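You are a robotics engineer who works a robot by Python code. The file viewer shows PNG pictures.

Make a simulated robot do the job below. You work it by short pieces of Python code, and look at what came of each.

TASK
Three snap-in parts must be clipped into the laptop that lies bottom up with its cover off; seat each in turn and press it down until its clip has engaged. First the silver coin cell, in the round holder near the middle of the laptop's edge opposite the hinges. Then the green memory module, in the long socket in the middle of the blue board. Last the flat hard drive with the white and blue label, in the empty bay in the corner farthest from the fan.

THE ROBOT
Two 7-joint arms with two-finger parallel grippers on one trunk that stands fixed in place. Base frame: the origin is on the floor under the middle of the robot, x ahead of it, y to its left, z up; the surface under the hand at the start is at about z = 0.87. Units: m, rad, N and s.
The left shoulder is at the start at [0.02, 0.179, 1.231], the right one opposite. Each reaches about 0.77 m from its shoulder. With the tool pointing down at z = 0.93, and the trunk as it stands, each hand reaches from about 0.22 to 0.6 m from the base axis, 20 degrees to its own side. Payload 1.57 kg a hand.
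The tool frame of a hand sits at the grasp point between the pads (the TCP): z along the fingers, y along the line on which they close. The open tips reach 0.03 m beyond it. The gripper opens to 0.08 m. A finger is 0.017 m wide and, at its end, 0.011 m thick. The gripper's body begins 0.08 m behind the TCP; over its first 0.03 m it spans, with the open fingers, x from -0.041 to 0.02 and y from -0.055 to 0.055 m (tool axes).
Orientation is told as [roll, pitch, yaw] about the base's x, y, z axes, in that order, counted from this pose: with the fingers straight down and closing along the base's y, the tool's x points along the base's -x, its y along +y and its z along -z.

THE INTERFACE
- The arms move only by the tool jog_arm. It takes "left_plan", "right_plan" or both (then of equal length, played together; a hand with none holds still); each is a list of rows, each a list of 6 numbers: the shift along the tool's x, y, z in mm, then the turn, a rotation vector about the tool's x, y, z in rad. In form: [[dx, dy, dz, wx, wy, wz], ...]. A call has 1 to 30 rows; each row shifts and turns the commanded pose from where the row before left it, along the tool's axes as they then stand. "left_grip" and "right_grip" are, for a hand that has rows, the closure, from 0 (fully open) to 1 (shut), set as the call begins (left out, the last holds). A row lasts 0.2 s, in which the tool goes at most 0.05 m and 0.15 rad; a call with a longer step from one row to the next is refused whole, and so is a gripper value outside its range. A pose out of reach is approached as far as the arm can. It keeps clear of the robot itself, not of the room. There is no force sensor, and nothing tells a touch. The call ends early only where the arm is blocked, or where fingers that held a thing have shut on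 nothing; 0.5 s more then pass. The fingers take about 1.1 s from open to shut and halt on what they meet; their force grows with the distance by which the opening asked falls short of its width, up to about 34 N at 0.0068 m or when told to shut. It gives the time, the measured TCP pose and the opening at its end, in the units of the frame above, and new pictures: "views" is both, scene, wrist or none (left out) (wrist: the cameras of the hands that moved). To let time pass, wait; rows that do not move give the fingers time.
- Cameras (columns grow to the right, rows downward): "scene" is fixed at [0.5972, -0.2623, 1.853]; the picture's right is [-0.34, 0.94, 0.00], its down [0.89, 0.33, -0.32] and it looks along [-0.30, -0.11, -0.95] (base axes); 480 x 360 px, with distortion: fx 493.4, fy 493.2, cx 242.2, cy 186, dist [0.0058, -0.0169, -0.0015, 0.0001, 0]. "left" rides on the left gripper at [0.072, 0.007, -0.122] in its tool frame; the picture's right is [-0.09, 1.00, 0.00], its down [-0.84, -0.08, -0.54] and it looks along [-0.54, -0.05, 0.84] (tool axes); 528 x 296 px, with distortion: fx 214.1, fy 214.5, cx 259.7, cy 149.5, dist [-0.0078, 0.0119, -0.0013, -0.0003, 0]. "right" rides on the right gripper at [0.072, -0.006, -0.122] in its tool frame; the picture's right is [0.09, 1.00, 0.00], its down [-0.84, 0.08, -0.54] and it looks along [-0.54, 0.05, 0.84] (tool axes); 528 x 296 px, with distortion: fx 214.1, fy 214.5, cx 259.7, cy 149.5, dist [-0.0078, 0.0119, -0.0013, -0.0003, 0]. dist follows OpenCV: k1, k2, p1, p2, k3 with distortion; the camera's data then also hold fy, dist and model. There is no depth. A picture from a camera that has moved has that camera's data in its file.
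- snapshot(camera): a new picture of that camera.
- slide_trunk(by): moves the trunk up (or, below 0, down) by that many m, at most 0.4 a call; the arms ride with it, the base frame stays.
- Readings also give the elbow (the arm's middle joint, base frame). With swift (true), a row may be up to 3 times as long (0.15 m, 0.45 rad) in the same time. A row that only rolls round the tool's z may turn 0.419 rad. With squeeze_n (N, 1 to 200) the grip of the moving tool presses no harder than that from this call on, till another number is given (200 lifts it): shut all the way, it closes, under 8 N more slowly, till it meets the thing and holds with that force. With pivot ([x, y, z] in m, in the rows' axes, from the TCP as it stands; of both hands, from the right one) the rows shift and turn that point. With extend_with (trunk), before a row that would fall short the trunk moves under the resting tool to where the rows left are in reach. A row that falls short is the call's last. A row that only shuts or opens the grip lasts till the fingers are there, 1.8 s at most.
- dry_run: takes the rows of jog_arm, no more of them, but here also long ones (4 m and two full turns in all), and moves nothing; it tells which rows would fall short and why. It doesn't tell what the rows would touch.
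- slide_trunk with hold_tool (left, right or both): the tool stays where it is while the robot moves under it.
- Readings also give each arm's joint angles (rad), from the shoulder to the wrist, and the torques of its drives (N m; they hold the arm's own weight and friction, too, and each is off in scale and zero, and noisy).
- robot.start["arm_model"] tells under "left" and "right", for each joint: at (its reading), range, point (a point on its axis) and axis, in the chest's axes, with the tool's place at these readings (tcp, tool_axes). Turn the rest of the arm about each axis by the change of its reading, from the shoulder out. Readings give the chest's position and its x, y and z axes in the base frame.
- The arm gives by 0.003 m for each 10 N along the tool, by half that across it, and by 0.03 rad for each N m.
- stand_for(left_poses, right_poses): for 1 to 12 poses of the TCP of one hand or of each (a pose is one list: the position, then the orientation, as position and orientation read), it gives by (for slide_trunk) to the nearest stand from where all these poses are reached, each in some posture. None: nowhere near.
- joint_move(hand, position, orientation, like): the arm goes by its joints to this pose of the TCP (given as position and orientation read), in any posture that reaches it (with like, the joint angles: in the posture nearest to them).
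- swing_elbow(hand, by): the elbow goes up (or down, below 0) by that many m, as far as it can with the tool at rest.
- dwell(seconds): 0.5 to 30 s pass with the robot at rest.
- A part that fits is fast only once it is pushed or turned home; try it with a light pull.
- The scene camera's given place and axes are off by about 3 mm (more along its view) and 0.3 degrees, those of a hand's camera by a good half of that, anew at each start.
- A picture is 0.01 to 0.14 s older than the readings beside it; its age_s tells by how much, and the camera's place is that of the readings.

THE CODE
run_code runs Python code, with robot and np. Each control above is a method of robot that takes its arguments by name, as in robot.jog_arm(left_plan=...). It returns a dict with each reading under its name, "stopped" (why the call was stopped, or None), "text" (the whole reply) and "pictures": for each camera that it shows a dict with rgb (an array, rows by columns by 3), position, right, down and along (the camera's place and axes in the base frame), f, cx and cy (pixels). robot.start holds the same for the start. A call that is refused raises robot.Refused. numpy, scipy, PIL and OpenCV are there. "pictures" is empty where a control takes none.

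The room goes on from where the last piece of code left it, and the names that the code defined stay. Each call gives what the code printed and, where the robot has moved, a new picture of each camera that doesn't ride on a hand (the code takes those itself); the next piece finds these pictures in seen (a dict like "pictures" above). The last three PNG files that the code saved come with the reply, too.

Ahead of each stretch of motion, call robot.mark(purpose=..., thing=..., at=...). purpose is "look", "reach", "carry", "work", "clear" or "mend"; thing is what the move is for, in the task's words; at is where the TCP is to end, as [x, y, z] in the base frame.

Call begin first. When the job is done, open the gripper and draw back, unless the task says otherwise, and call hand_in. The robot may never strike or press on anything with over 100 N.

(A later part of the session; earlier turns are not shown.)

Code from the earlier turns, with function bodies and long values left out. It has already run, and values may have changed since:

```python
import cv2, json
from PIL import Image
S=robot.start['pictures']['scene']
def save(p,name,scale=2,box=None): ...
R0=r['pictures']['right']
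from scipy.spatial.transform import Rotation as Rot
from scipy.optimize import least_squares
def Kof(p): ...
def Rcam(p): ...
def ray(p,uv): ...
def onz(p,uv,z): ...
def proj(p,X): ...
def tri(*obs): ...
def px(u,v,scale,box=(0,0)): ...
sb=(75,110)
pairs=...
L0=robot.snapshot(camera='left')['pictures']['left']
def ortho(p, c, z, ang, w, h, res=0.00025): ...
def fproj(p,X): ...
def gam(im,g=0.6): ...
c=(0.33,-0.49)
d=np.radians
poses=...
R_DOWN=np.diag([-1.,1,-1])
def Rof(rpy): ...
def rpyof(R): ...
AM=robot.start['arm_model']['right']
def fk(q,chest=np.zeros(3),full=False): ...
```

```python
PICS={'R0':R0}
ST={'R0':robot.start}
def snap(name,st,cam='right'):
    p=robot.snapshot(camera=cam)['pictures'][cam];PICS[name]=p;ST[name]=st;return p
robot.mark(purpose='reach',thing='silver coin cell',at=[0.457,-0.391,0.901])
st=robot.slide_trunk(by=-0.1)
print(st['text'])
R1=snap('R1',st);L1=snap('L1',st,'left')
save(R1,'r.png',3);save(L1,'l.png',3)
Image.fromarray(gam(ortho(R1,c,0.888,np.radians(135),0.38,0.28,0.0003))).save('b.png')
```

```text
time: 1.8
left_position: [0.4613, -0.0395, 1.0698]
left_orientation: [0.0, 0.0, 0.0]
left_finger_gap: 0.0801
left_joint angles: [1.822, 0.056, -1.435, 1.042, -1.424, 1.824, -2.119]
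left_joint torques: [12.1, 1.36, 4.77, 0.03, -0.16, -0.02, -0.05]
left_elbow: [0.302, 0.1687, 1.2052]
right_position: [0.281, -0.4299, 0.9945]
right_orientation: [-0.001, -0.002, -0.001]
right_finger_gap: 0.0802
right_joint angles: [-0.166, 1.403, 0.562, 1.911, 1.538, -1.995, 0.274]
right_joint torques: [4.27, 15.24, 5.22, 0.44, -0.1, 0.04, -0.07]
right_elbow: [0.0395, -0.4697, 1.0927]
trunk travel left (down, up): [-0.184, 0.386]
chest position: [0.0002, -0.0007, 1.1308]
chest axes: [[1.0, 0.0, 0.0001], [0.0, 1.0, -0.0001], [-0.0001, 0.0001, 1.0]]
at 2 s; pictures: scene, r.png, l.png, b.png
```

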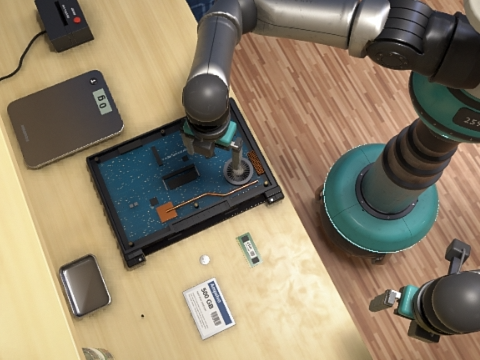

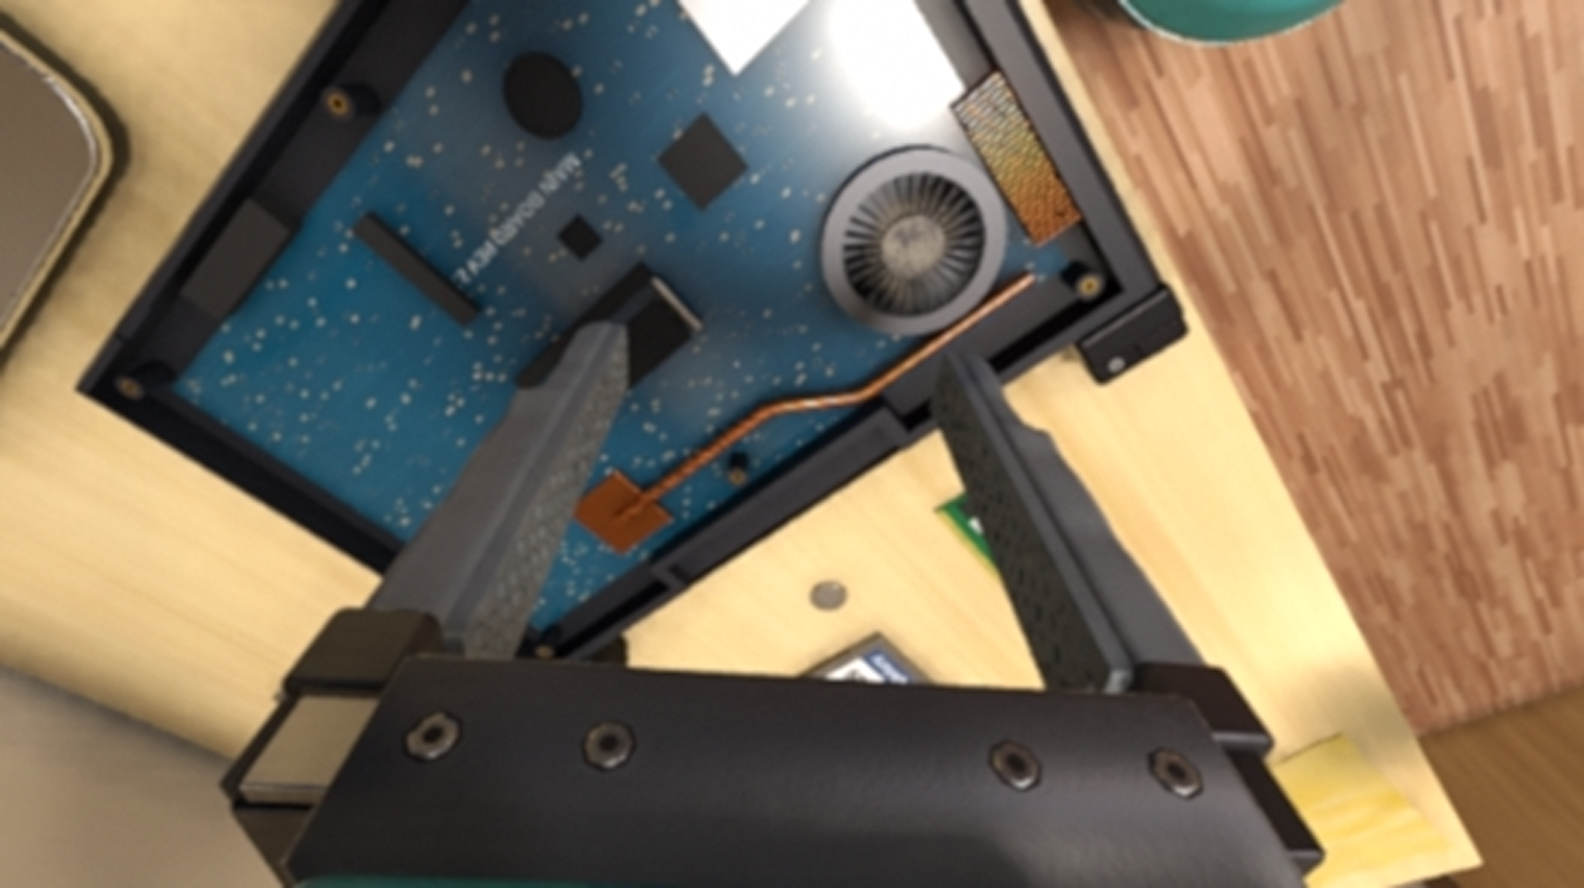

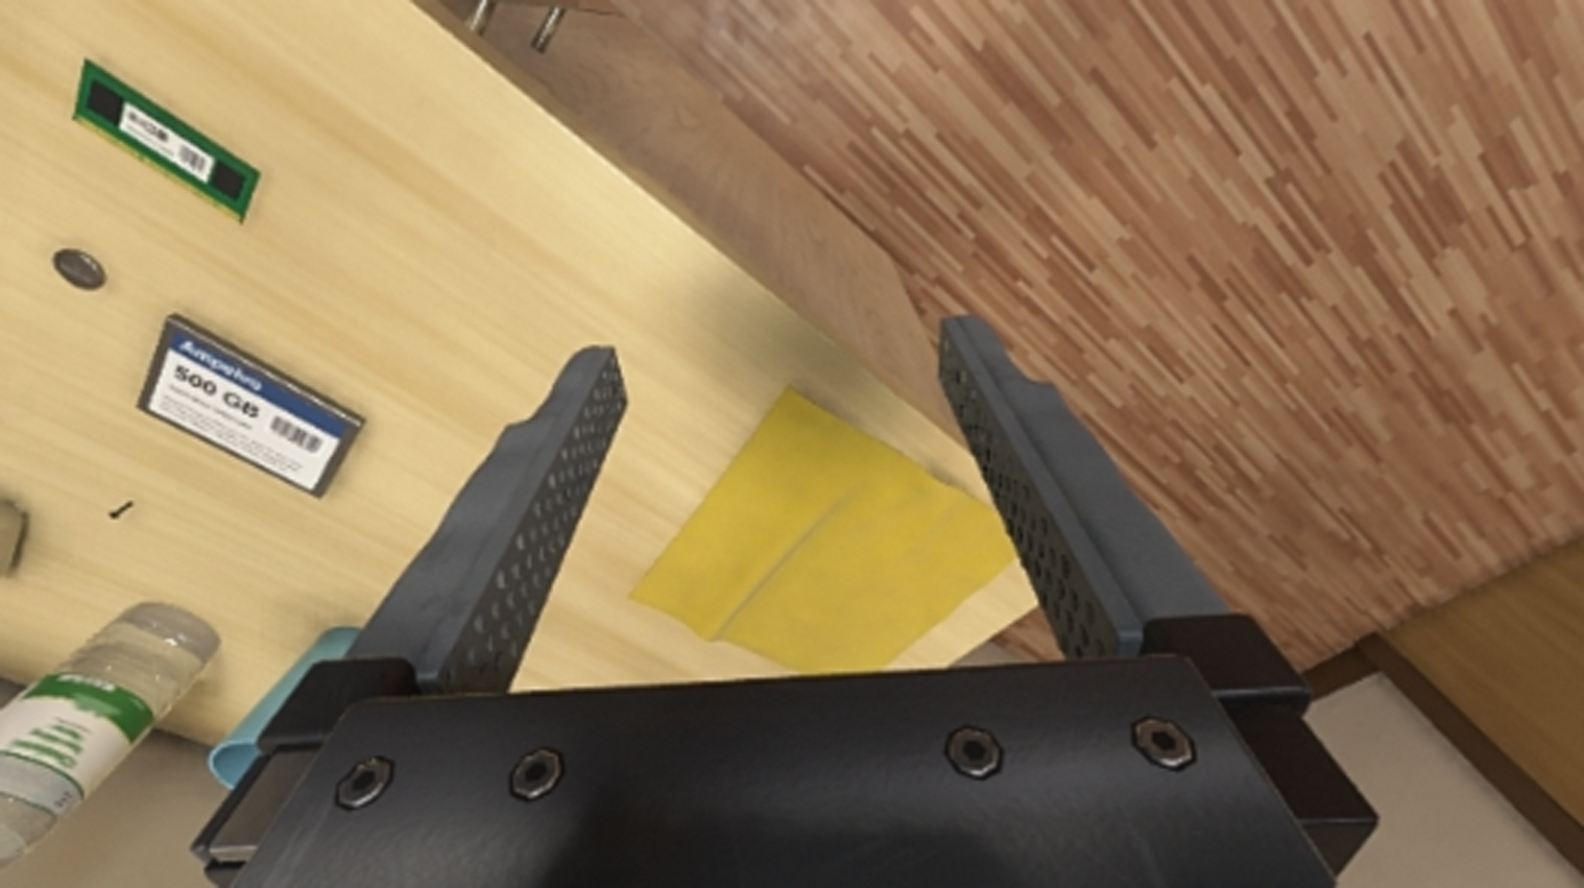

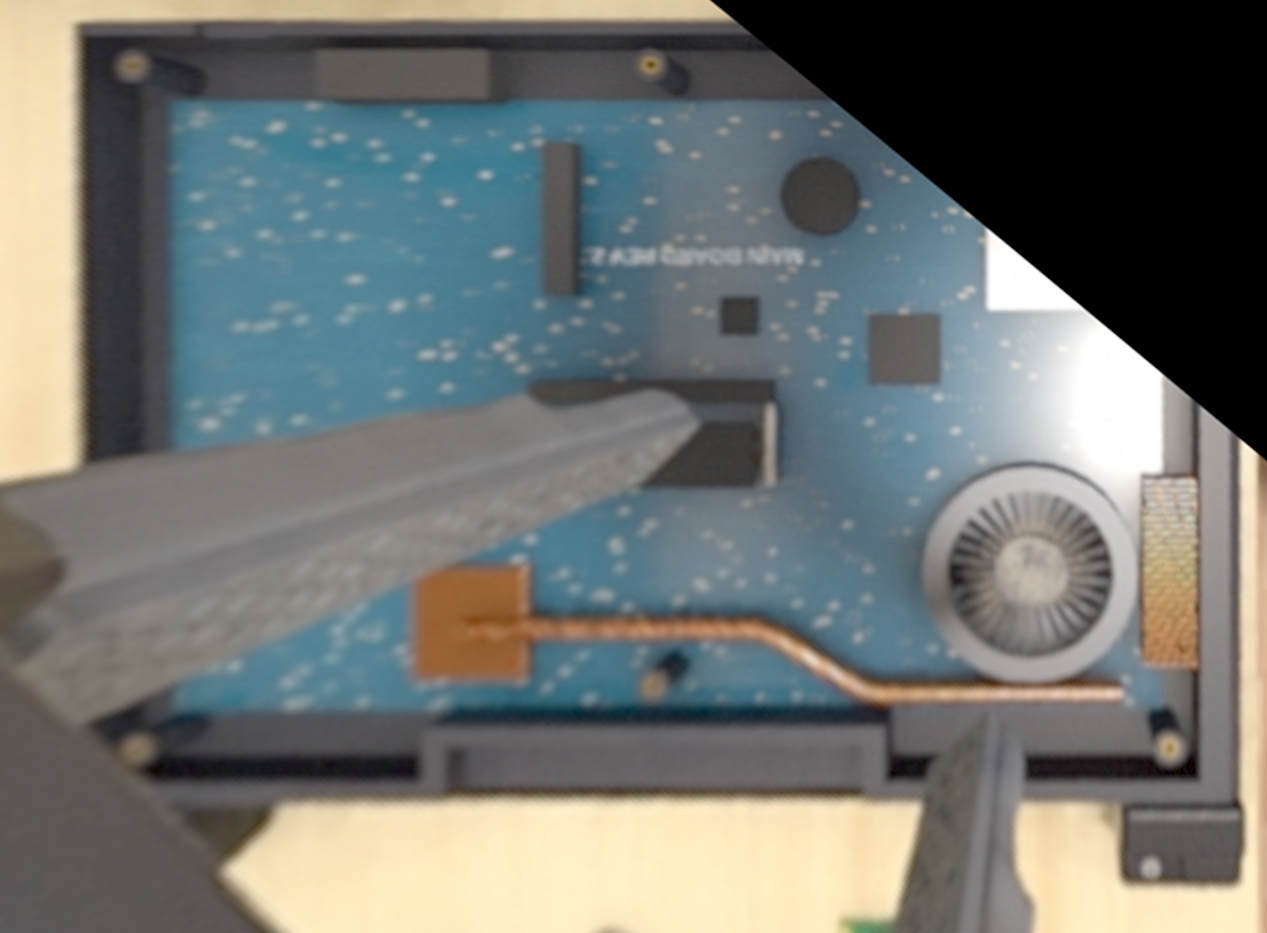

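```python
print(tri((R0,px(818,486,3)),(R1,px(828,595,3)),(L0,px(226,221,3)),(L1,px(79,269,3))))
print(tri((R0,px(859,525,3)),(R1,px(876,633,3)),(L0,px(294,259,3)),(L1,px(170,316,3))))
print(tri((R0,px(905,409,3)),(R1,px(935,510,3)),(L0,px(238,100,3)),(L1,px(73,118,3))))
from scipy.spatial.transform import Slerp
CMD={'p':np.array(st['right_position'],float),'R':Rof([0,0,0])}
LOG=[]
def rows_for(ps,Rs):
    p,R=CMD['p'].copy(),CMD['R'].copy();rows=[]
    for p2,R2 in zip(ps,Rs):
        rows.append([float(x) for x in list(R.T@(p2-p)*1000)+list(Rot.from_matrix(R.T@R2).as_rotvec())]);p,R=p2,R2
    return rows
def plan(way,rpy=None,n=None,vmax=0.03,turn=(0,1),blend=0.02):
    pts=[CMD['p']]+[np.array(w,float) for w in way]
    poly=[pts[0]]
    for i in range(1,len(pts)-1):
        a,b,c_=pts[i-1],pts[i],pts[i+1]
        la,lc=np.linalg.norm(a-b),np.linalg.norm(c_-b)
        A=b+(a-b)/la*min(blend,la*.5);C=b+(c_-b)/lc*min(blend,lc*.5)
        for t in np.linspace(0,1,12): poly.append((1-t)**2*A+2*t*(1-t)*b+t*t*C)
    poly.append(pts[-1]);poly=np.array(poly)
    s=np.r_[0,np.cumsum(np.linalg.norm(np.diff(poly,axis=0),axis=1))];L=s[-1]
    R1_=CMD['R'] if rpy is None else Rof(rpy)
    ang=np.linalg.norm(Rot.from_matrix(CMD['R'].T@R1_).as_rotvec())
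    if n is None: n=int(max(2,np.ceil(L/vmax*1.57),np.ceil(ang/0.135*1.57/(turn[1]-turn[0]))))
    t=np.arange(1,n+1)/n;e=(1-np.cos(np.pi*t))/2
    ps=np.stack([np.interp(e*L,s,poly[:,k]) for k in range(3)],1)
    tt=np.clip((t-turn[0])/(turn[1]-turn[0]),0,1);er=(1-np.cos(np.pi*tt))/2
    Rs=Slerp([0,1],Rot.from_matrix([CMD['R'],R1_]))(er).as_matrix()
    return ps,Rs
def go(way,rpy=None,grip=None,dry=False,squeeze=None,hold=0,**k):
    global st
    ps,Rs=plan(way,rpy,**k);rows=rows_for(ps,Rs)+[[0.]*6]*hold
    if dry: return robot.dry_run(right_plan=rows)['text']
    kw={}
    if grip is not None: kw['right_grip']=float(grip)
    if squeeze is not None: kw['squeeze_n']=squeeze
    st=robot.jog_arm(right_plan=rows,**kw)
    CMD['p'],CMD['R']=ps[-1],Rs[-1];report(len(rows));return st
def report(n=0):
    LOG.append((CMD['p'].copy(),CMD['R'].copy(),st))
    print('t',st['time'],'rows',n,'stopped',st['stopped'],'cmd',CMD['p'],'pos',st['right_position'],'err mm',np.round((np.array(st['right_position'])-CMD['p'])*1000,1),'rpy',st['right_orientation'],'gap',st['right_finger_gap'],'\n   tq',st['right_joint torques'],'q',st['right_joint angles'],'chest',st['chest position'])
def grip(g,squeeze=None):
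    global st
    kw={} if squeeze is None else {'squeeze_n':squeeze}
    st=robot.jog_arm(right_plan=[[0.]*6],right_grip=float(g),**kw);report(1);return st
def gw(w): return 1-w/0.08
print(go([[0.457,-0.388,0.945],[0.457,-0.388,0.90]],dry=True))
```

```text
(array([ 0.4553, -0.3882,  0.8726]), [0.27, 0.4, 0.74, 0.89])
(array([ 0.4817, -0.3574,  0.8744]), [0.68, 0.72, 0.55, 0.47])
(array([ 0.3929, -0.3437,  0.8733]), [0.4, 0.5, 0.63, 0.92])
every row is in reach
at 2 s; pictures: scene
```

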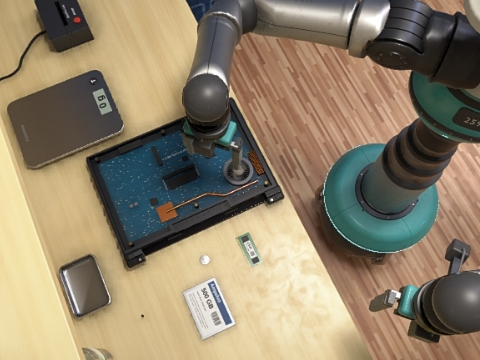

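```python
robot.mark(purpose='reach',thing='silver coin cell',at=[0.4553,-0.3882,0.901])
go([[0.44,-0.392,0.965],[0.4553,-0.3882,0.925]],grip=gw(0.036),vmax=0.04,blend=0.04)
R2=snap('R2',st);save(R2,'r.png',3);save(R2,'r2.png',10,(205,70,325,170))
L2=snap('L2',st,'left');save(L2,'l.png',8,(0,0,130,150))
```

```text
t 4.0 rows 9 stopped None cmd [ 0.4553 -0.3882  0.925 ] pos [0.4567, -0.3891, 0.9236] err mm [ 1.4 -0.9 -1.4] rpy [0.001, 0.0, 0.001] gap 0.036 
   tq [10.61, 6.68, 4.21, -1.59, -0.1, 0.02, -0.01] q [-1.002, 2.267, 0.569, 1.274, 2.101, -1.199, 0.115] chest [0.0003, -0.0008, 1.1308]
at 4 s; pictures: scene, r.png, r2.png, l.png
```

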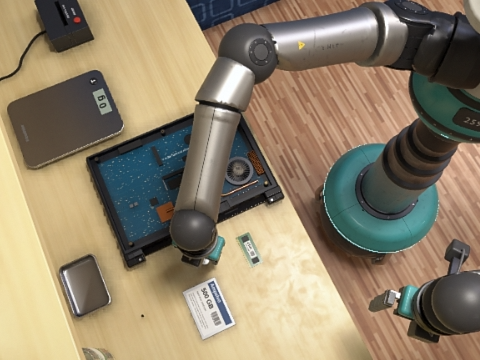

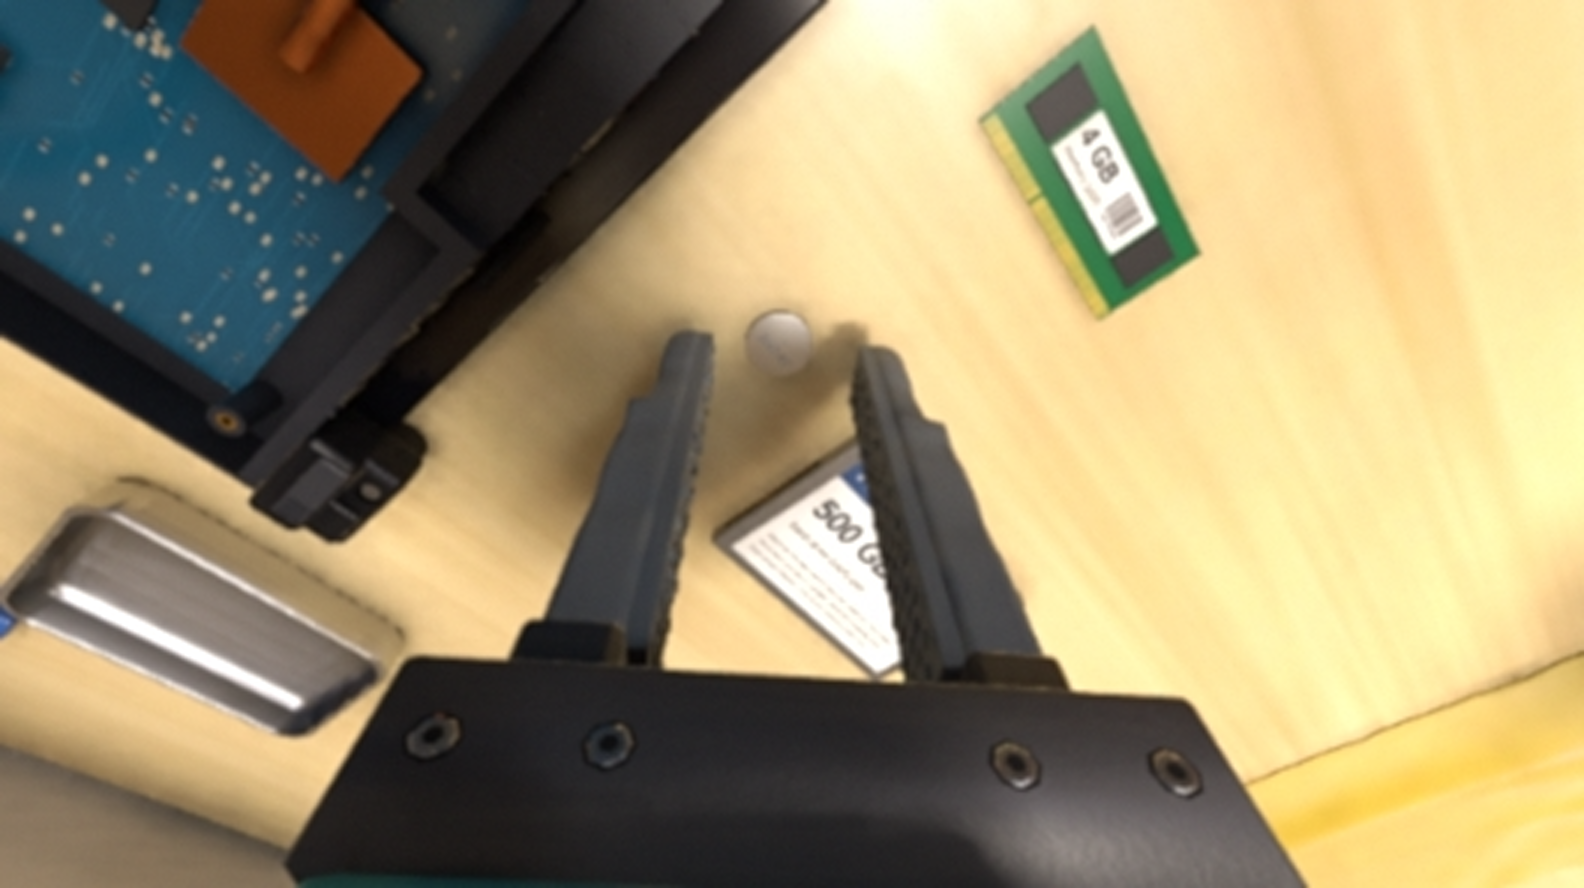

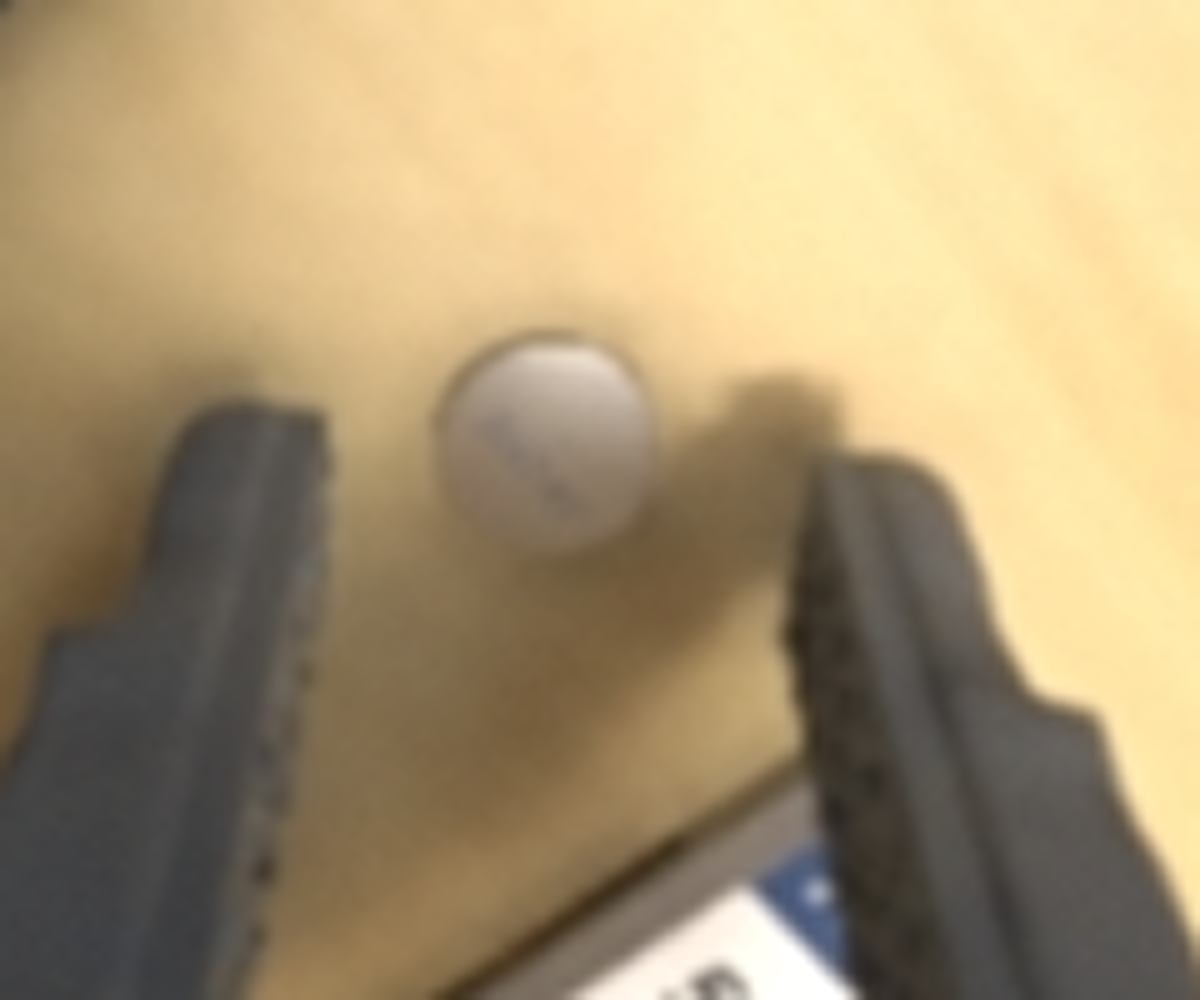

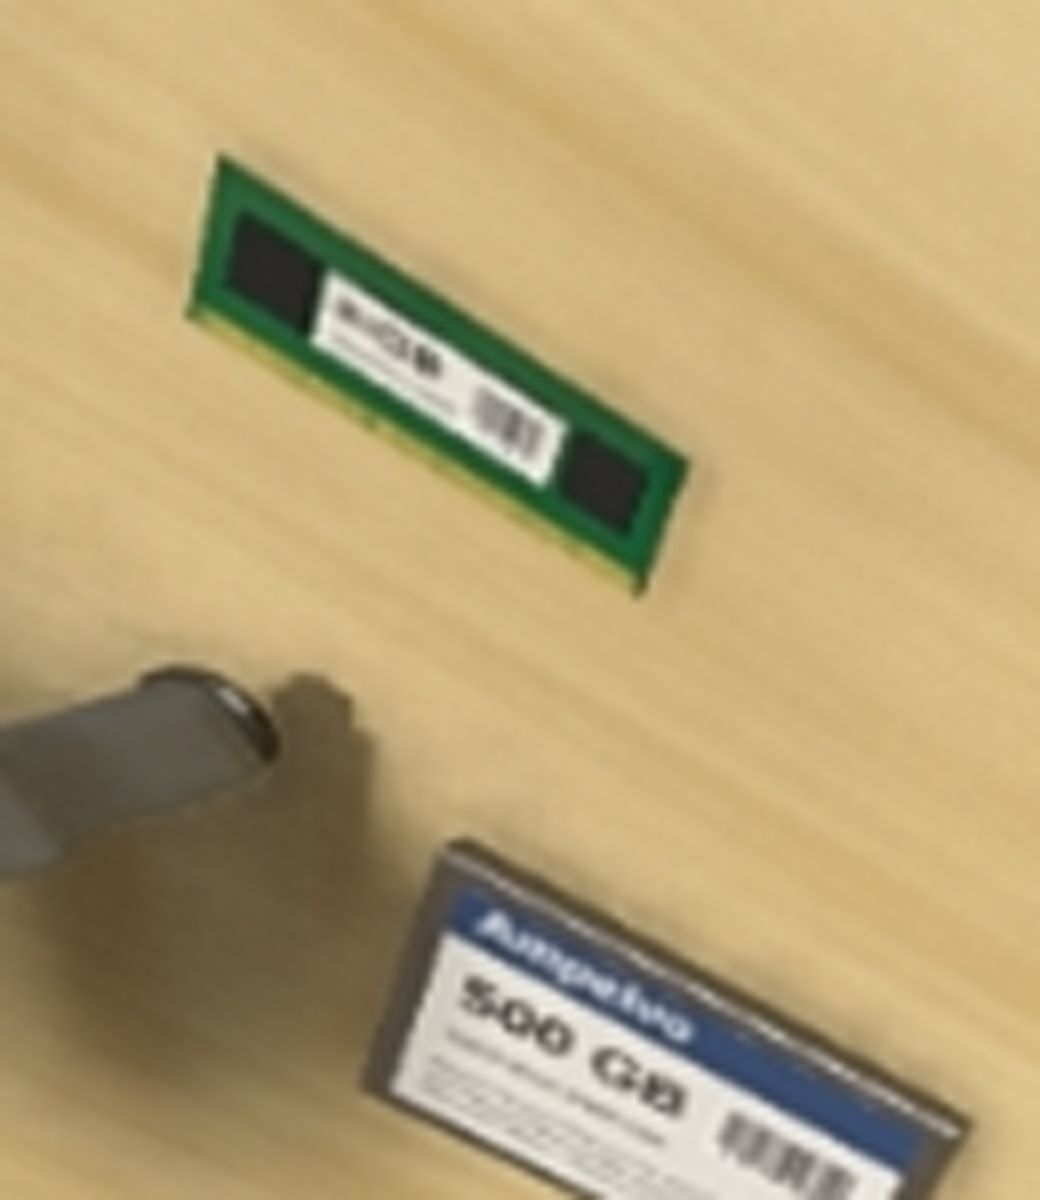

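```python
def toolcam(name):
    p=PICS[name];s=ST[name];R=Rof(s['right_orientation']);P=np.array(s['right_position'])
    return R.T@(np.array(p['position'])-P),R.T@Rcam(p)
for n in ['R0','R1','R2']: print(toolcam(n))
tc=np.mean([toolcam(n)[0] for n in ['R0','R1','R2']],0);Rc=Rot.from_matrix([toolcam(n)[1] for n in ['R0','R1','R2']]).mean().as_matrix()
TC=dict(R0);TC.update(position=tc,right=Rc[:,0],down=Rc[:,1],along=Rc[:,2])
b=(205,70)
for uv in [px(325,410,10,b),px(818,452,10,b),px(785,630,10,b),px(225,402,10,b),px(915,458,10,b),px(622,323,3),px(946,354,3),px(932,405,3),px(630,380,3)]:
    print(onz(TC,uv,0.03))
print('coin',tri((R0,px(818,486,3)),(R1,px(828,595,3)),(R2,px(548,443,10,b))),tri((R0,px(818,486,3)),(R1,px(828,595,3)),(R2,px(548,443,10,b)),(L0,px(226,221,3)),(L1,px(79,269,3))))
for z in [0.869,0.872,0.875]:
    print(z,np.linalg.norm(onz(R2,px(438,433,10,b),z)-onz(R2,px(657,453,10,b),z)),onz(R2,px(548,443,10,b),z))
    C=[onz(R2,px(*q,3),z) for q in [(978,119),(1092,24),(1201,253),(1100,320)]]
    print([np.linalg.norm(C[i]-C[(i+1)%4]) for i in range(4)])
for a_,b_ in zip([(978,119),(1092,24),(1201,253),(1100,320)],[(186,316),(220,152),(690,459),(640,600)]):
    print(tri((R2,px(*a_,3)),(L2,px(*b_,8))))
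save(R2,'r2.png',10,(315,0,415,115))
save(R1,'r3.png',10,(190,95,345,160))
```

```text
(array([ 0.0719, -0.0054, -0.1201]), array([[ 0.0905, -0.8368, -0.54  ],
       [ 0.9959,  0.0765,  0.0484],
       [ 0.0008, -0.5421,  0.8403]]))
(array([ 0.0711, -0.0057, -0.1215]), array([[ 0.092 , -0.8372, -0.5391],
       [ 0.9958,  0.0768,  0.0507],
       [-0.0011, -0.5415,  0.8407]]))
(array([ 0.0714, -0.0055, -0.1213]), array([[ 0.0905, -0.8373, -0.5391],
       [ 0.9959,  0.0771,  0.0474],
       [ 0.0018, -0.5411,  0.8408]]))
[ 0.0076 -0.0169  0.03  ]
[0.0076 0.0205 0.03  ]
[-0.0077  0.0203  0.03  ]
[ 0.0075 -0.0243  0.03  ]
[0.0078 0.028  0.03  ]
[ 0.0081 -0.0392  0.03  ]
[0.0072 0.0428 0.03  ]
[-0.0076  0.0425  0.03  ]
[-0.0075 -0.0378  0.03  ]
coin (array([ 0.4614, -0.3873,  0.8657]), [0.68, 0.74, 1.37]) (array([ 0.4561, -0.3882,  0.8727]), [0.59, 0.65, 3.51, 1.03, 0.6])
0.869 0.019417646647956293 [ 0.4609 -0.3883  0.869 ]
[np.float64(0.029760763853661866), np.float64(0.0675349014389557), np.float64(0.029357439737028663), np.float64(0.0677658778408503)]
0.872 0.019086475869423823 [ 0.4596 -0.3884  0.872 ]
[np.float64(0.029253189711757468), np.float64(0.06638308390446528), np.float64(0.028856744346402865), np.float64(0.0666101209703412)]
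0.875 0.018755305090891298 [ 0.4584 -0.3885  0.875 ]
[np.float64(0.02874561556985311), np.float64(0.06523126636997485), np.float64(0.028356048955776987), np.float64(0.06545436409983206)]
(array([ 0.3955, -0.3463,  0.8735]), [3.58, 2.29])
(array([ 0.3747, -0.3256,  0.8725]), [4.45, 2.75])
(array([ 0.4219, -0.2785,  0.8723]), [2.45, 1.5])
(array([ 0.4428, -0.2992,  0.8734]), [1.39, 0.88])
at 4 s; pictures: r2.png, r3.png
```

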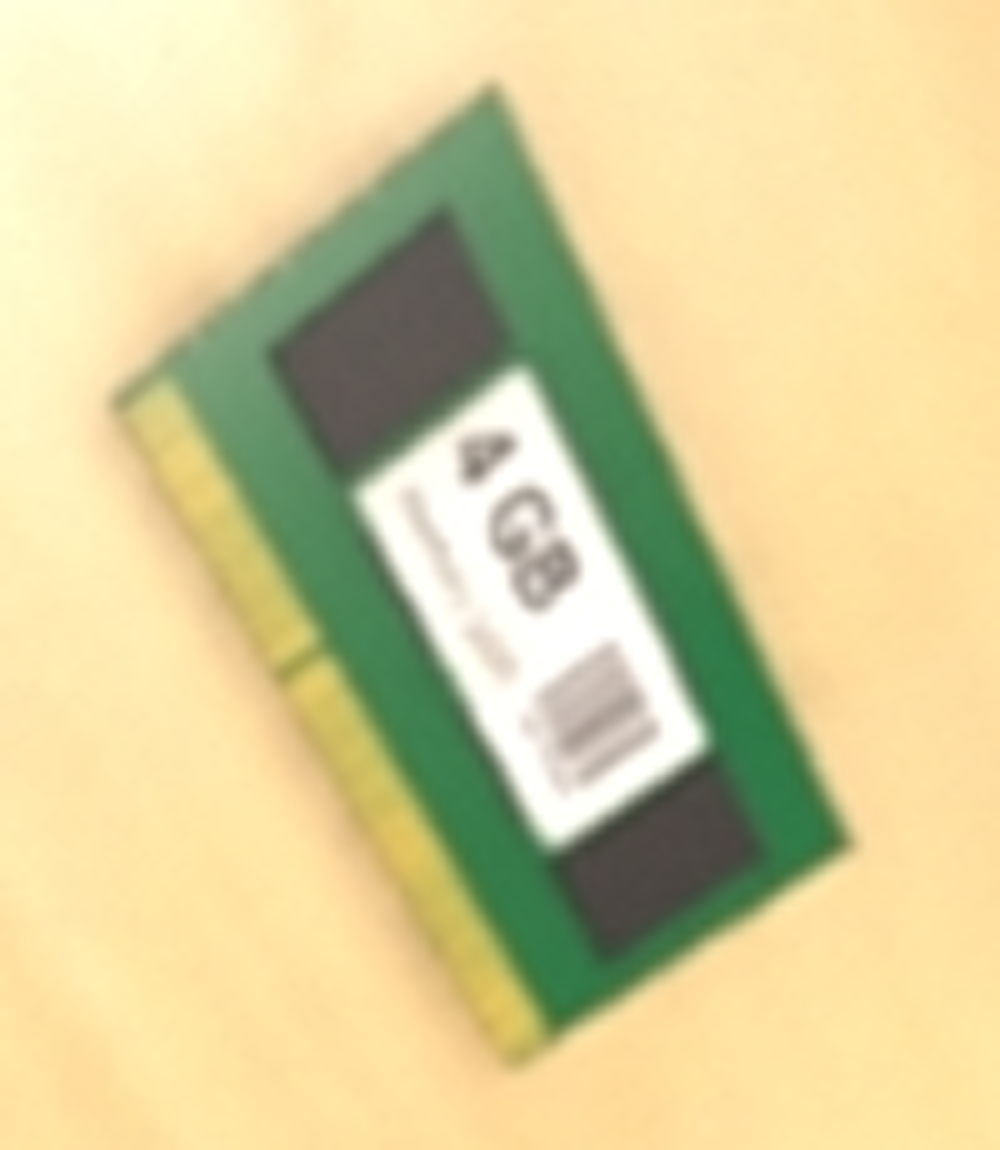

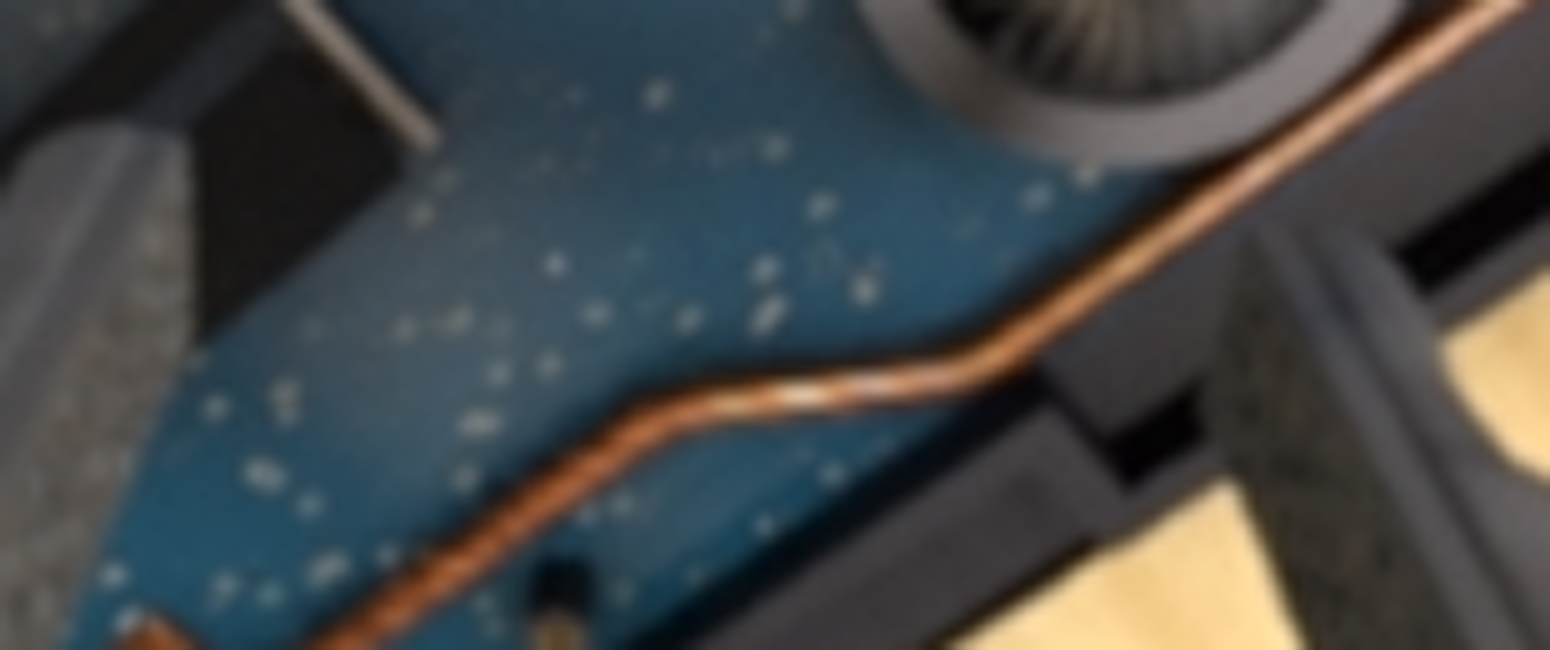

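```python
PICS['S']=S;PICS['L0']=L0;ST['L0']=robot.start
for n in ['R0','R1','R2','L0','L1','L2']: print(n,PICS[n]['position'],PICS[n]['right'],PICS[n]['along'])
def tile(ims,labels=None,cols=3):
    h,w=ims[0].shape[:2];rows=(len(ims)+cols-1)//cols
    out=np.zeros((rows*h,cols*w,3),np.uint8)
    for i,im in enumerate(ims):
        im=im.copy()
        if labels: cv2.putText(im,labels[i],(4,16),0,0.55,(255,0,0),1)
        out[i//cols*h:(i//cols+1)*h,i%cols*w:(i%cols+1)*w]=im
    return out
ns=['S','R0','R1','R2','L0','L1']
Image.fromarray(tile([ortho(PICS[n],(0.46,-0.41),0.872,d(135),0.36,0.30,0.0006) for n in ns],ns)).save('a.png')
```

```text
R0 [ 0.2096 -0.4361  1.2136] [-0.0915  0.9958  0.0002] [ 0.54    0.0498 -0.8403]
R1 [ 0.2097 -0.4354  1.1159] [-0.091   0.9959 -0.0001] [ 0.5408  0.0493 -0.8397]
R2 [ 0.3853 -0.3948  1.0449] [-0.0915  0.9958 -0.0008] [ 0.5391  0.0488 -0.8408]
L0 [ 0.3878 -0.0333  1.2909] [0.0928 0.9957 0.0001] [ 0.5408 -0.0503 -0.8397]
L1 [ 0.3885 -0.0324  1.1909] [0.0932 0.9956 0.0006] [ 0.5408 -0.0502 -0.8397]
L2 [ 0.3885 -0.0333  1.191 ] [ 0.0923  0.9957 -0.001 ] [ 0.54   -0.0509 -0.8402]
at 4 s; pictures: a.png
```

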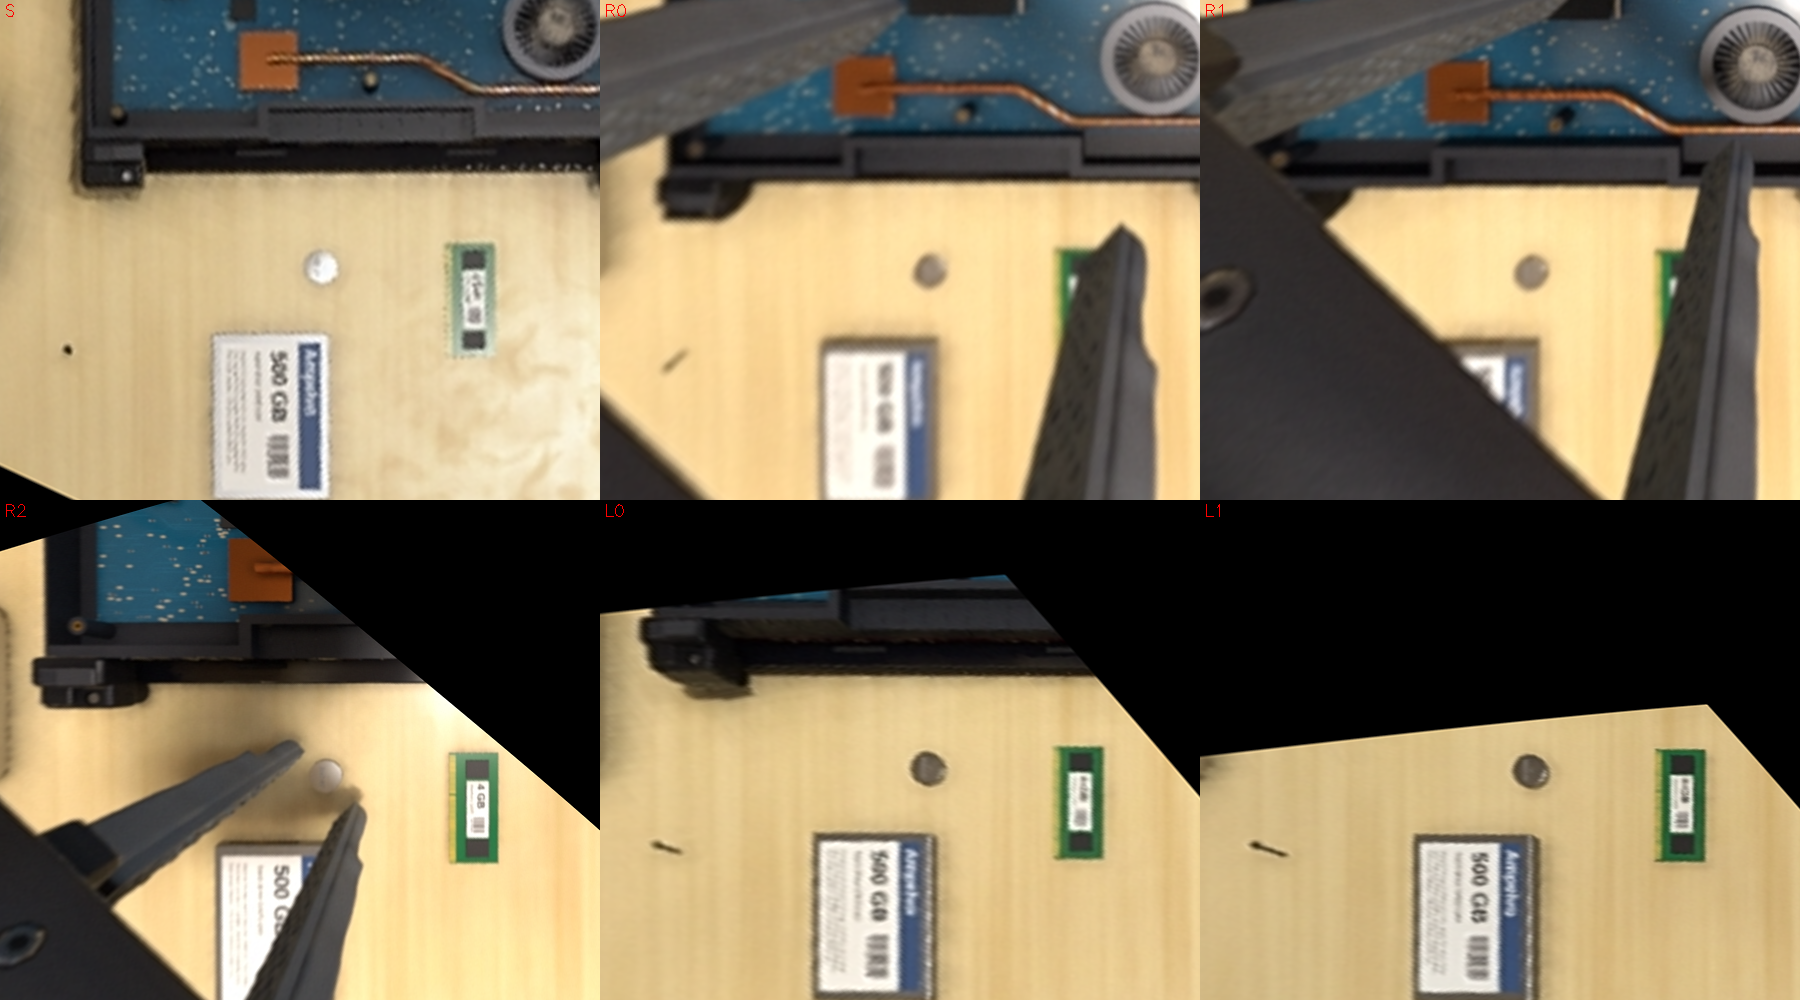

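```python
from scipy.sparse import lil_matrix
C0=np.array([0.33,-0.49,0]);U=np.array([-1,1,0])/2**.5;V=np.array([1,1,0])/2**.5
def W(u,v,z): return C0+U*u/1000+V*v/1000+np.array([0,0,z])
def UV(X): X=np.array(X);return np.array([(X-C0)@U*1000,(X-C0)@V*1000])
EXC=[(543,138,580,292),(780,152,860,232),(718,292,757,332),(868,308,940,380),(985,210,1090,308),(520,375,780,485),(920,455,1130,675),(412,560,530,680),(530,610,780,635),(760,615,880,695),(870,670,1125,697),(392,488,445,542),(252,462,318,497),(640,645,695,700)]
EXC=[((a-633)*.3,(b_-466)*.3,(c_-633)*.3,(d_-466)*.3) for a,b_,c_,d_ in EXC]
EXTRA={}
def occl(n):
    p=PICS[n];m=np.ones(p['rgb'].shape[:2],np.uint8)*255
    if n[0]=='S':
        cv2.fillPoly(m,[np.array([[170,0],[250,0],[250,152],[228,152],[212,135],[178,136]])],0)
    elif n[0]=='R':
        g=ST[n]['right_finger_gap']/2
        for s in (-1,1):
            P=[[x,s*y+0.0018,z] for x in(-.010,.010) for y,z in[(g-.001,.031),(g+.012,.031),(g-.001,-.065),(g+.022,-.065),(g+.017,0)]]
            cv2.fillConvexPoly(m,cv2.convexHull(fproj(TC,np.array(P)).astype(np.int32)),0)
        m[205:]=0
        for P in EXTRA.get(n,[]): cv2.fillConvexPoly(m,cv2.convexHull(np.array(P).astype(np.int32)),0)
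    m[:1]=0;m[:,:2]=0;m[:,-2:]=0
    return m
RES=0.4
GU,GV=np.meshgrid(np.arange(-145,165,RES),np.arange(-115,80,RES))
def boardimg(n,p,zb):
    X=C0+GU[...,None]*U/1000+GV[...,None]*V/1000+np.array([0,0,zb])
    uv=fproj(p,X.reshape(-1,3)).reshape(GU.shape+(2,)).astype(np.float32)
    Y=((X-np.array(p['position']))@Rcam(p));ok=(Y[...,2]>0.02)&(np.abs(Y[...,0]/Y[...,2])<1.4)&(np.abs(Y[...,1]/Y[...,2])<0.9)
    im=cv2.remap(np.asarray(p['rgb'])[...,0].astype(np.float32),uv[...,0],uv[...,1],cv2.INTER_CUBIC)
    m=(cv2.remap(occl(n),uv[...,0],uv[...,1],cv2.INTER_NEAREST)>0)&ok
    m&=(GU>-134)&(GU<105)&(GV>-106)&(GV<68)
    for a,b_,c_,d_ in EXC: m&=~((GU>a-4)&(GU<c_+4)&(GV>b_-4)&(GV<d_+4))
    m=m.astype(np.float32);G=lambda x,s:cv2.GaussianBlur(x,(0,0),s/RES)
    im=np.where(m>0,im,0).astype(np.float32)
    f=(G(im,0.8)/(G(m,0.8)+1e-6)-G(im,2.5)/(G(m,2.5)+1e-6))*m
    return f,m
def peak(r):
    _,mx,_,(x,y)=cv2.minMaxLoc(r)
    if not(0<x<r.shape[1]-1 and 0<y<r.shape[0]-1): return 0,0,0
    dx=(r[y,x-1]-r[y,x+1])/(2*(r[y,x-1]-2*mx+r[y,x+1]));dy=(r[y-1,x]-r[y+1,x])/(2*(r[y-1,x]-2*mx+r[y+1,x]))
    return mx,x+dx,y+dy
CAL={}
def cal(n): return CAL.get(n) or adj(PICS[n],MOUNT[n[0]],np.zeros(6))
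MOUNT={'R':np.zeros(6),'L':np.zeros(6),'S':np.zeros(6)}
def adj(p,m,e):
    Rm=Rcam(p);u_,_,vt=np.linalg.svd(Rm);Rm=u_@vt
    q=dict(p);R2_=Rot.from_rotvec(e[3:]).as_matrix()@Rm@Rot.from_rotvec(m[3:]).as_matrix()
    q.update(position=np.array(p['position'])+Rm@m[:3]+e[:3],right=R2_[:,0],down=R2_[:,1],along=R2_[:,2]);return q
def board_tracks(names,zb,search=4,thr=0.65):
    B={n:boardimg(n,cal(n),zb) for n in names};h=int(11/RES);s=int(search/RES);T=[]
    for y in range(h+s,GU.shape[0]-h-s,int(17/RES)):
        for x in range(h+s,GU.shape[1]-h-s,int(17/RES)):
            X=W(GU[y,x],GV[y,x],zb)
            vis=[n for n in names if B[n][1][y-h:y+h+1,x-h:x+h+1].mean()>0.7]
            if len(vis)<2: continue
            def q(n):
                o=np.array(PICS[n]['position']);r=np.linalg.norm(X-o);return r*r/(o[2]-zb)/PICS[n]['f']/B[n][1][y-h:y+h+1,x-h:x+h+1].mean()
            ref=min(vis,key=q);t=B[ref][0][y-h:y+h+1,x-h:x+h+1];ob={ref:fproj(cal(ref),X)[0]}
            for n in vis:
                if n==ref: continue
                mx,a,b_=peak(cv2.matchTemplate(B[n][0][y-h-s:y+h+s+1,x-h-s:x+h+s+1],t,cv2.TM_CCOEFF_NORMED))
                if mx>thr: ob[n]=fproj(cal(n),W(GU[y,x]+(a-s)*RES,GV[y,x]+(b_-s)*RES,zb))[0]
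            if len(ob)>1:T.append((X,ob,'board'))
    return T
def patch_track(X,ref,names,w,h,search=8,thr=0.6):
    def f(n,w,h):
        im=cv2.cvtColor(ortho(cal(n),X,X[2],d(135),w/1000,h/1000,0.00025),cv2.COLOR_RGB2GRAY).astype(np.float32)
        return cv2.GaussianBlur(im,(0,0),3)
    t=f(ref,w,h);ob={ref:fproj(cal(ref),np.array(X))[0]}
    for n in names:
        mx,a,b_=peak(cv2.matchTemplate(f(n,w+2*search,h+2*search),t,cv2.TM_CCOEFF_NORMED))
        if mx>thr: ob[n]=fproj(cal(n),np.array(X)+(U*(a*.25-search)+V*(b_*.25-search))/1000)[0]
    return (np.array(X),ob,'free')
TIPS=[(px(325,410,10,b),1,-.018),(px(818,452,10,b),1,.018),(px(785,630,10,b),-1,.018),(px(622,323,3),1,-.0401),(px(946,354,3),1,.0401),(px(932,405,3),-1,.0401),(px(630,380,3),-1,-.0401)]
def BA(T,names,zb):
    nn=len(names);base=18+6*nn+3
    x0=np.r_[MOUNT['R'],MOUNT['L'],MOUNT['S'],np.zeros(6*nn),zb,0.0077,0.0005,np.concatenate([t[0] for t in T])]
    idx={n:[i for i,t in enumerate(T) if n in t[1]] for n in names};obs={n:np.array([T[i][1][n] for i in idx[n]]) for n in names}
    bi=[i for i,t in enumerate(T) if t[2]=='board']
    sm=np.r_[[.0017]*2,.002,[.003]*3,[.0017]*2,.002,[.003]*3,[.003]*2,.006,[.0055]*3]
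    def res(x,out=False):
        M={'R':x[:6],'L':x[6:12],'S':x[12:18]};P=x[base:].reshape(-1,3);r=[];o={}
        for k,n in enumerate(names):
            q=adj(PICS[n],M[n[0]],x[18+6*k:24+6*k]);o[n]=q
            if idx[n]:
                e=(fproj(q,P[idx[n]])-obs[n]).ravel()
                if out: print(n,len(idx[n]),'rms %.2f'%np.sqrt(np.mean(e**2)),np.round(x[18+6*k:24+6*k]*1000,1))
                e=e/0.2;r.append(np.sign(e)*np.sqrt(4*np.log1p(e*e/4)))
        if out: return M,o,P
        q=adj(TC,M['R'],np.zeros(6))
        r.append(np.concatenate([fproj(q,np.array([sx*x[base-2],y+np.sign(y)*x[base-1],0.03]))[0]-uv for uv,sx,y in TIPS])/0.8)
        r+=[x[:18]/sm,x[18:18+6*nn]/np.tile([.0005]*3+[.0008]*3,nn),(P[bi,2]-x[base-3])/0.00005]
        return np.concatenate(r)
    sol=least_squares(res,x0,x_scale=1e-3,max_nfev=30)
    M,o,P=res(sol.x,True);MOUNT.update(M);CAL.update(o)
    cov=np.linalg.inv(sol.jac.T@sol.jac)
    print('zb',sol.x[base-3],'+-',cov[base-3,base-3]**.5,'tip',sol.x[base-2:base],{k:np.round(v*1000,1) for k,v in M.items()})
    return sol.x[base-3],P
MOUNT['S']=np.r_[Rcam(S).T@(U*0.0045+V*0.006),0,0,0]
names=['S','R0','R1','R2','L0','L1']
def free_tracks():
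    F=[]
    for dv in(-20,0,20): F.append(patch_track(np.array([0.4085,-0.312,0.872])+V*dv/1000,'R2',['S','L0','L1'],22,22))
    h=np.array([0.541,-0.347,0.875])
    for du,dv,ref,ns in[(-12,-28,'R2',['S','L0','L1','R0']),(16,-28,'L1',['S','L0','R0']),(14,28,'L1',['S','L0','R0']),(-14,28,'L1',['L0','R0'])]:
        F.append(patch_track(h+(U*du+V*dv)/1000,ref,ns,24,24))
    return F
import time;t0=time.time()
zb=0.887
for it in range(2):
    F=free_tracks();T=board_tracks(names[:4],zb,search=6 if it==0 else 3)+F
    zb,P=BA(T,names,zb);print(P[-len(F):],[list(f[1]) for f in F],time.time()-t0)
```

```text
S 66 rms 0.10 [-0.   0.   0.   0.1 -0.1 -0.1]
R0 55 rms 0.07 [ 0.3  0.1  0.3  0.1 -0.5 -0.2]
R1 49 rms 0.05 [ 0.1 -0.6 -0.2 -0.2  0.1 -0.3]
R2 14 rms 0.03 [-0.5  0.4 -0.2  0.2  0.3  0.4]
L0 7 rms 0.05 [ 0.2  0.2 -0.3  0.5 -0.2  0.1]
L1 7 rms 0.06 [-0.  -0.2  0.3 -0.4  0.1  0.1]
zb 0.8855196548708183 +- 0.0014434436496556923 tip [0.0078 0.0007] {'R': array([-1.9, -0.5, -1.1, -2.4, -0.2,  2.7]), 'L': array([ 0.9,  1.6,  1.4, -0.9,  2.6, -1.7]), 'S': array([ 0.8, -0.1, -1.1, -3.5,  3.9,  4.2])}
[[ 0.3936 -0.3267  0.8708]
 [ 0.4078 -0.3125  0.8711]
 [ 0.4222 -0.2982  0.871 ]
 [ 0.5295 -0.3767  0.875 ]
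 [ 0.5133 -0.3542  0.875 ]
 [ 0.5541 -0.3162  0.8746]
 [ 0.5742 -0.3359  0.8746]] [['R2', 'S', 'L0', 'L1'], ['R2', 'S', 'L0', 'L1'], ['R2', 'S', 'L0', 'L1'], ['R2', 'S', 'L0', 'L1', 'R0'], ['L1', 'S', 'L0', 'R0'], ['L1', 'S', 'L0', 'R0'], ['L1', 'L0', 'R0']] 2.829697370529175
S 61 rms 0.09 [-0.   0.   0.   0.1 -0.1 -0.1]
R0 54 rms 0.05 [ 0.3  0.2  0.4  0.1 -0.4 -0.2]
R1 47 rms 0.04 [ 0.1 -0.7 -0.3 -0.2  0.1 -0.3]
R2 10 rms 0.04 [-0.5  0.5 -0.1  0.3  0.2  0.3]
L0 7 rms 0.05 [ 0.2  0.3 -0.3  0.5 -0.2  0.1]
L1 7 rms 0.05 [-0.  -0.2  0.3 -0.4  0.1  0.1]
zb 0.885448387791 +- 0.0014479613489705332 tip [0.0078 0.0007] {'R': array([-1.8, -0.5, -1.2, -2.6, -1. ,  2.7]), 'L': array([ 0.5,  1.5,  1.7, -0.6,  2.9, -2. ]), 'S': array([ 0.7, -0.4, -1.9, -3.8,  4. ,  4.1])}
[[ 0.3944 -0.3257  0.8712]
 [ 0.4087 -0.3115  0.8712]
 [ 0.4229 -0.2972  0.8711]
 [ 0.5303 -0.3751  0.8746]
 [ 0.5101 -0.3558  0.8748]
 [ 0.551  -0.3177  0.8744]
 [ 0.5709 -0.3373  0.8746]] [['R2', 'S', 'L0', 'L1'], ['R2', 'S', 'L0', 'L1'], ['R2', 'S', 'L0', 'L1'], ['R2', 'S', 'L0', 'L1', 'R0'], ['L1', 'S', 'L0', 'R0'], ['L1', 'S', 'L0', 'R0'], ['L1', 'L0', 'R0']] 4.619702339172363
at 4 s; pictures: none, as the robot has not moved
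```

```python
def view(n,u,v,z,w,h,res=0.1,g=0.7,step=5):
    im=gam(ortho(cal(n),W(u,v,z),z,d(135),w/1000,h/1000,res/1000),g).copy()
    H,Wd=im.shape[:2]
    for uu in np.arange(np.ceil((u-w/2)/step)*step,u+w/2,step):
        x=int(round((uu-u)/res+Wd/2));cv2.line(im,(x,H-8),(x,H),(255,0,0),1)
        if uu%(2*step)==0: cv2.putText(im,str(int(uu)),(x-12,H-12),0,0.4,(255,0,0),1)
        for vv in np.arange(np.ceil((v-h/2)/step)*step,v+h/2,step):
            y=int(round((vv-v)/res+H/2));cv2.circle(im,(x,y),1,(255,0,0),-1)
    for vv in np.arange(np.ceil((v-h/2)/step)*step,v+h/2,step):
        y=int(round((vv-v)/res+H/2))
        if vv%(2*step)==0: cv2.putText(im,str(int(vv)),(Wd-38,y+4),0,0.4,(255,0,0),1)
    return im
cc=onz(cal('R2'),px(548,447,10,b),0.8707);print(cc,UV(cc))
Image.fromarray(tile([view(n,*UV(cc),0.8707,40,40,g=1) for n in names],names)).save('a.png')
Image.fromarray(tile([view(n,5,-12,zb,90,50,0.1,0.5) for n in names[:3]],names,2)).save('b.png')
Image.fromarray(tile([view(n,55,-83,zb,40,40,0.1,0.5) for n in names[:3]],names)).save('c.png')
```

```text
[ 0.46   -0.3897  0.8707] [-20.9436 162.8427]
at 4 s; pictures: a.png, b.png, c.png
```

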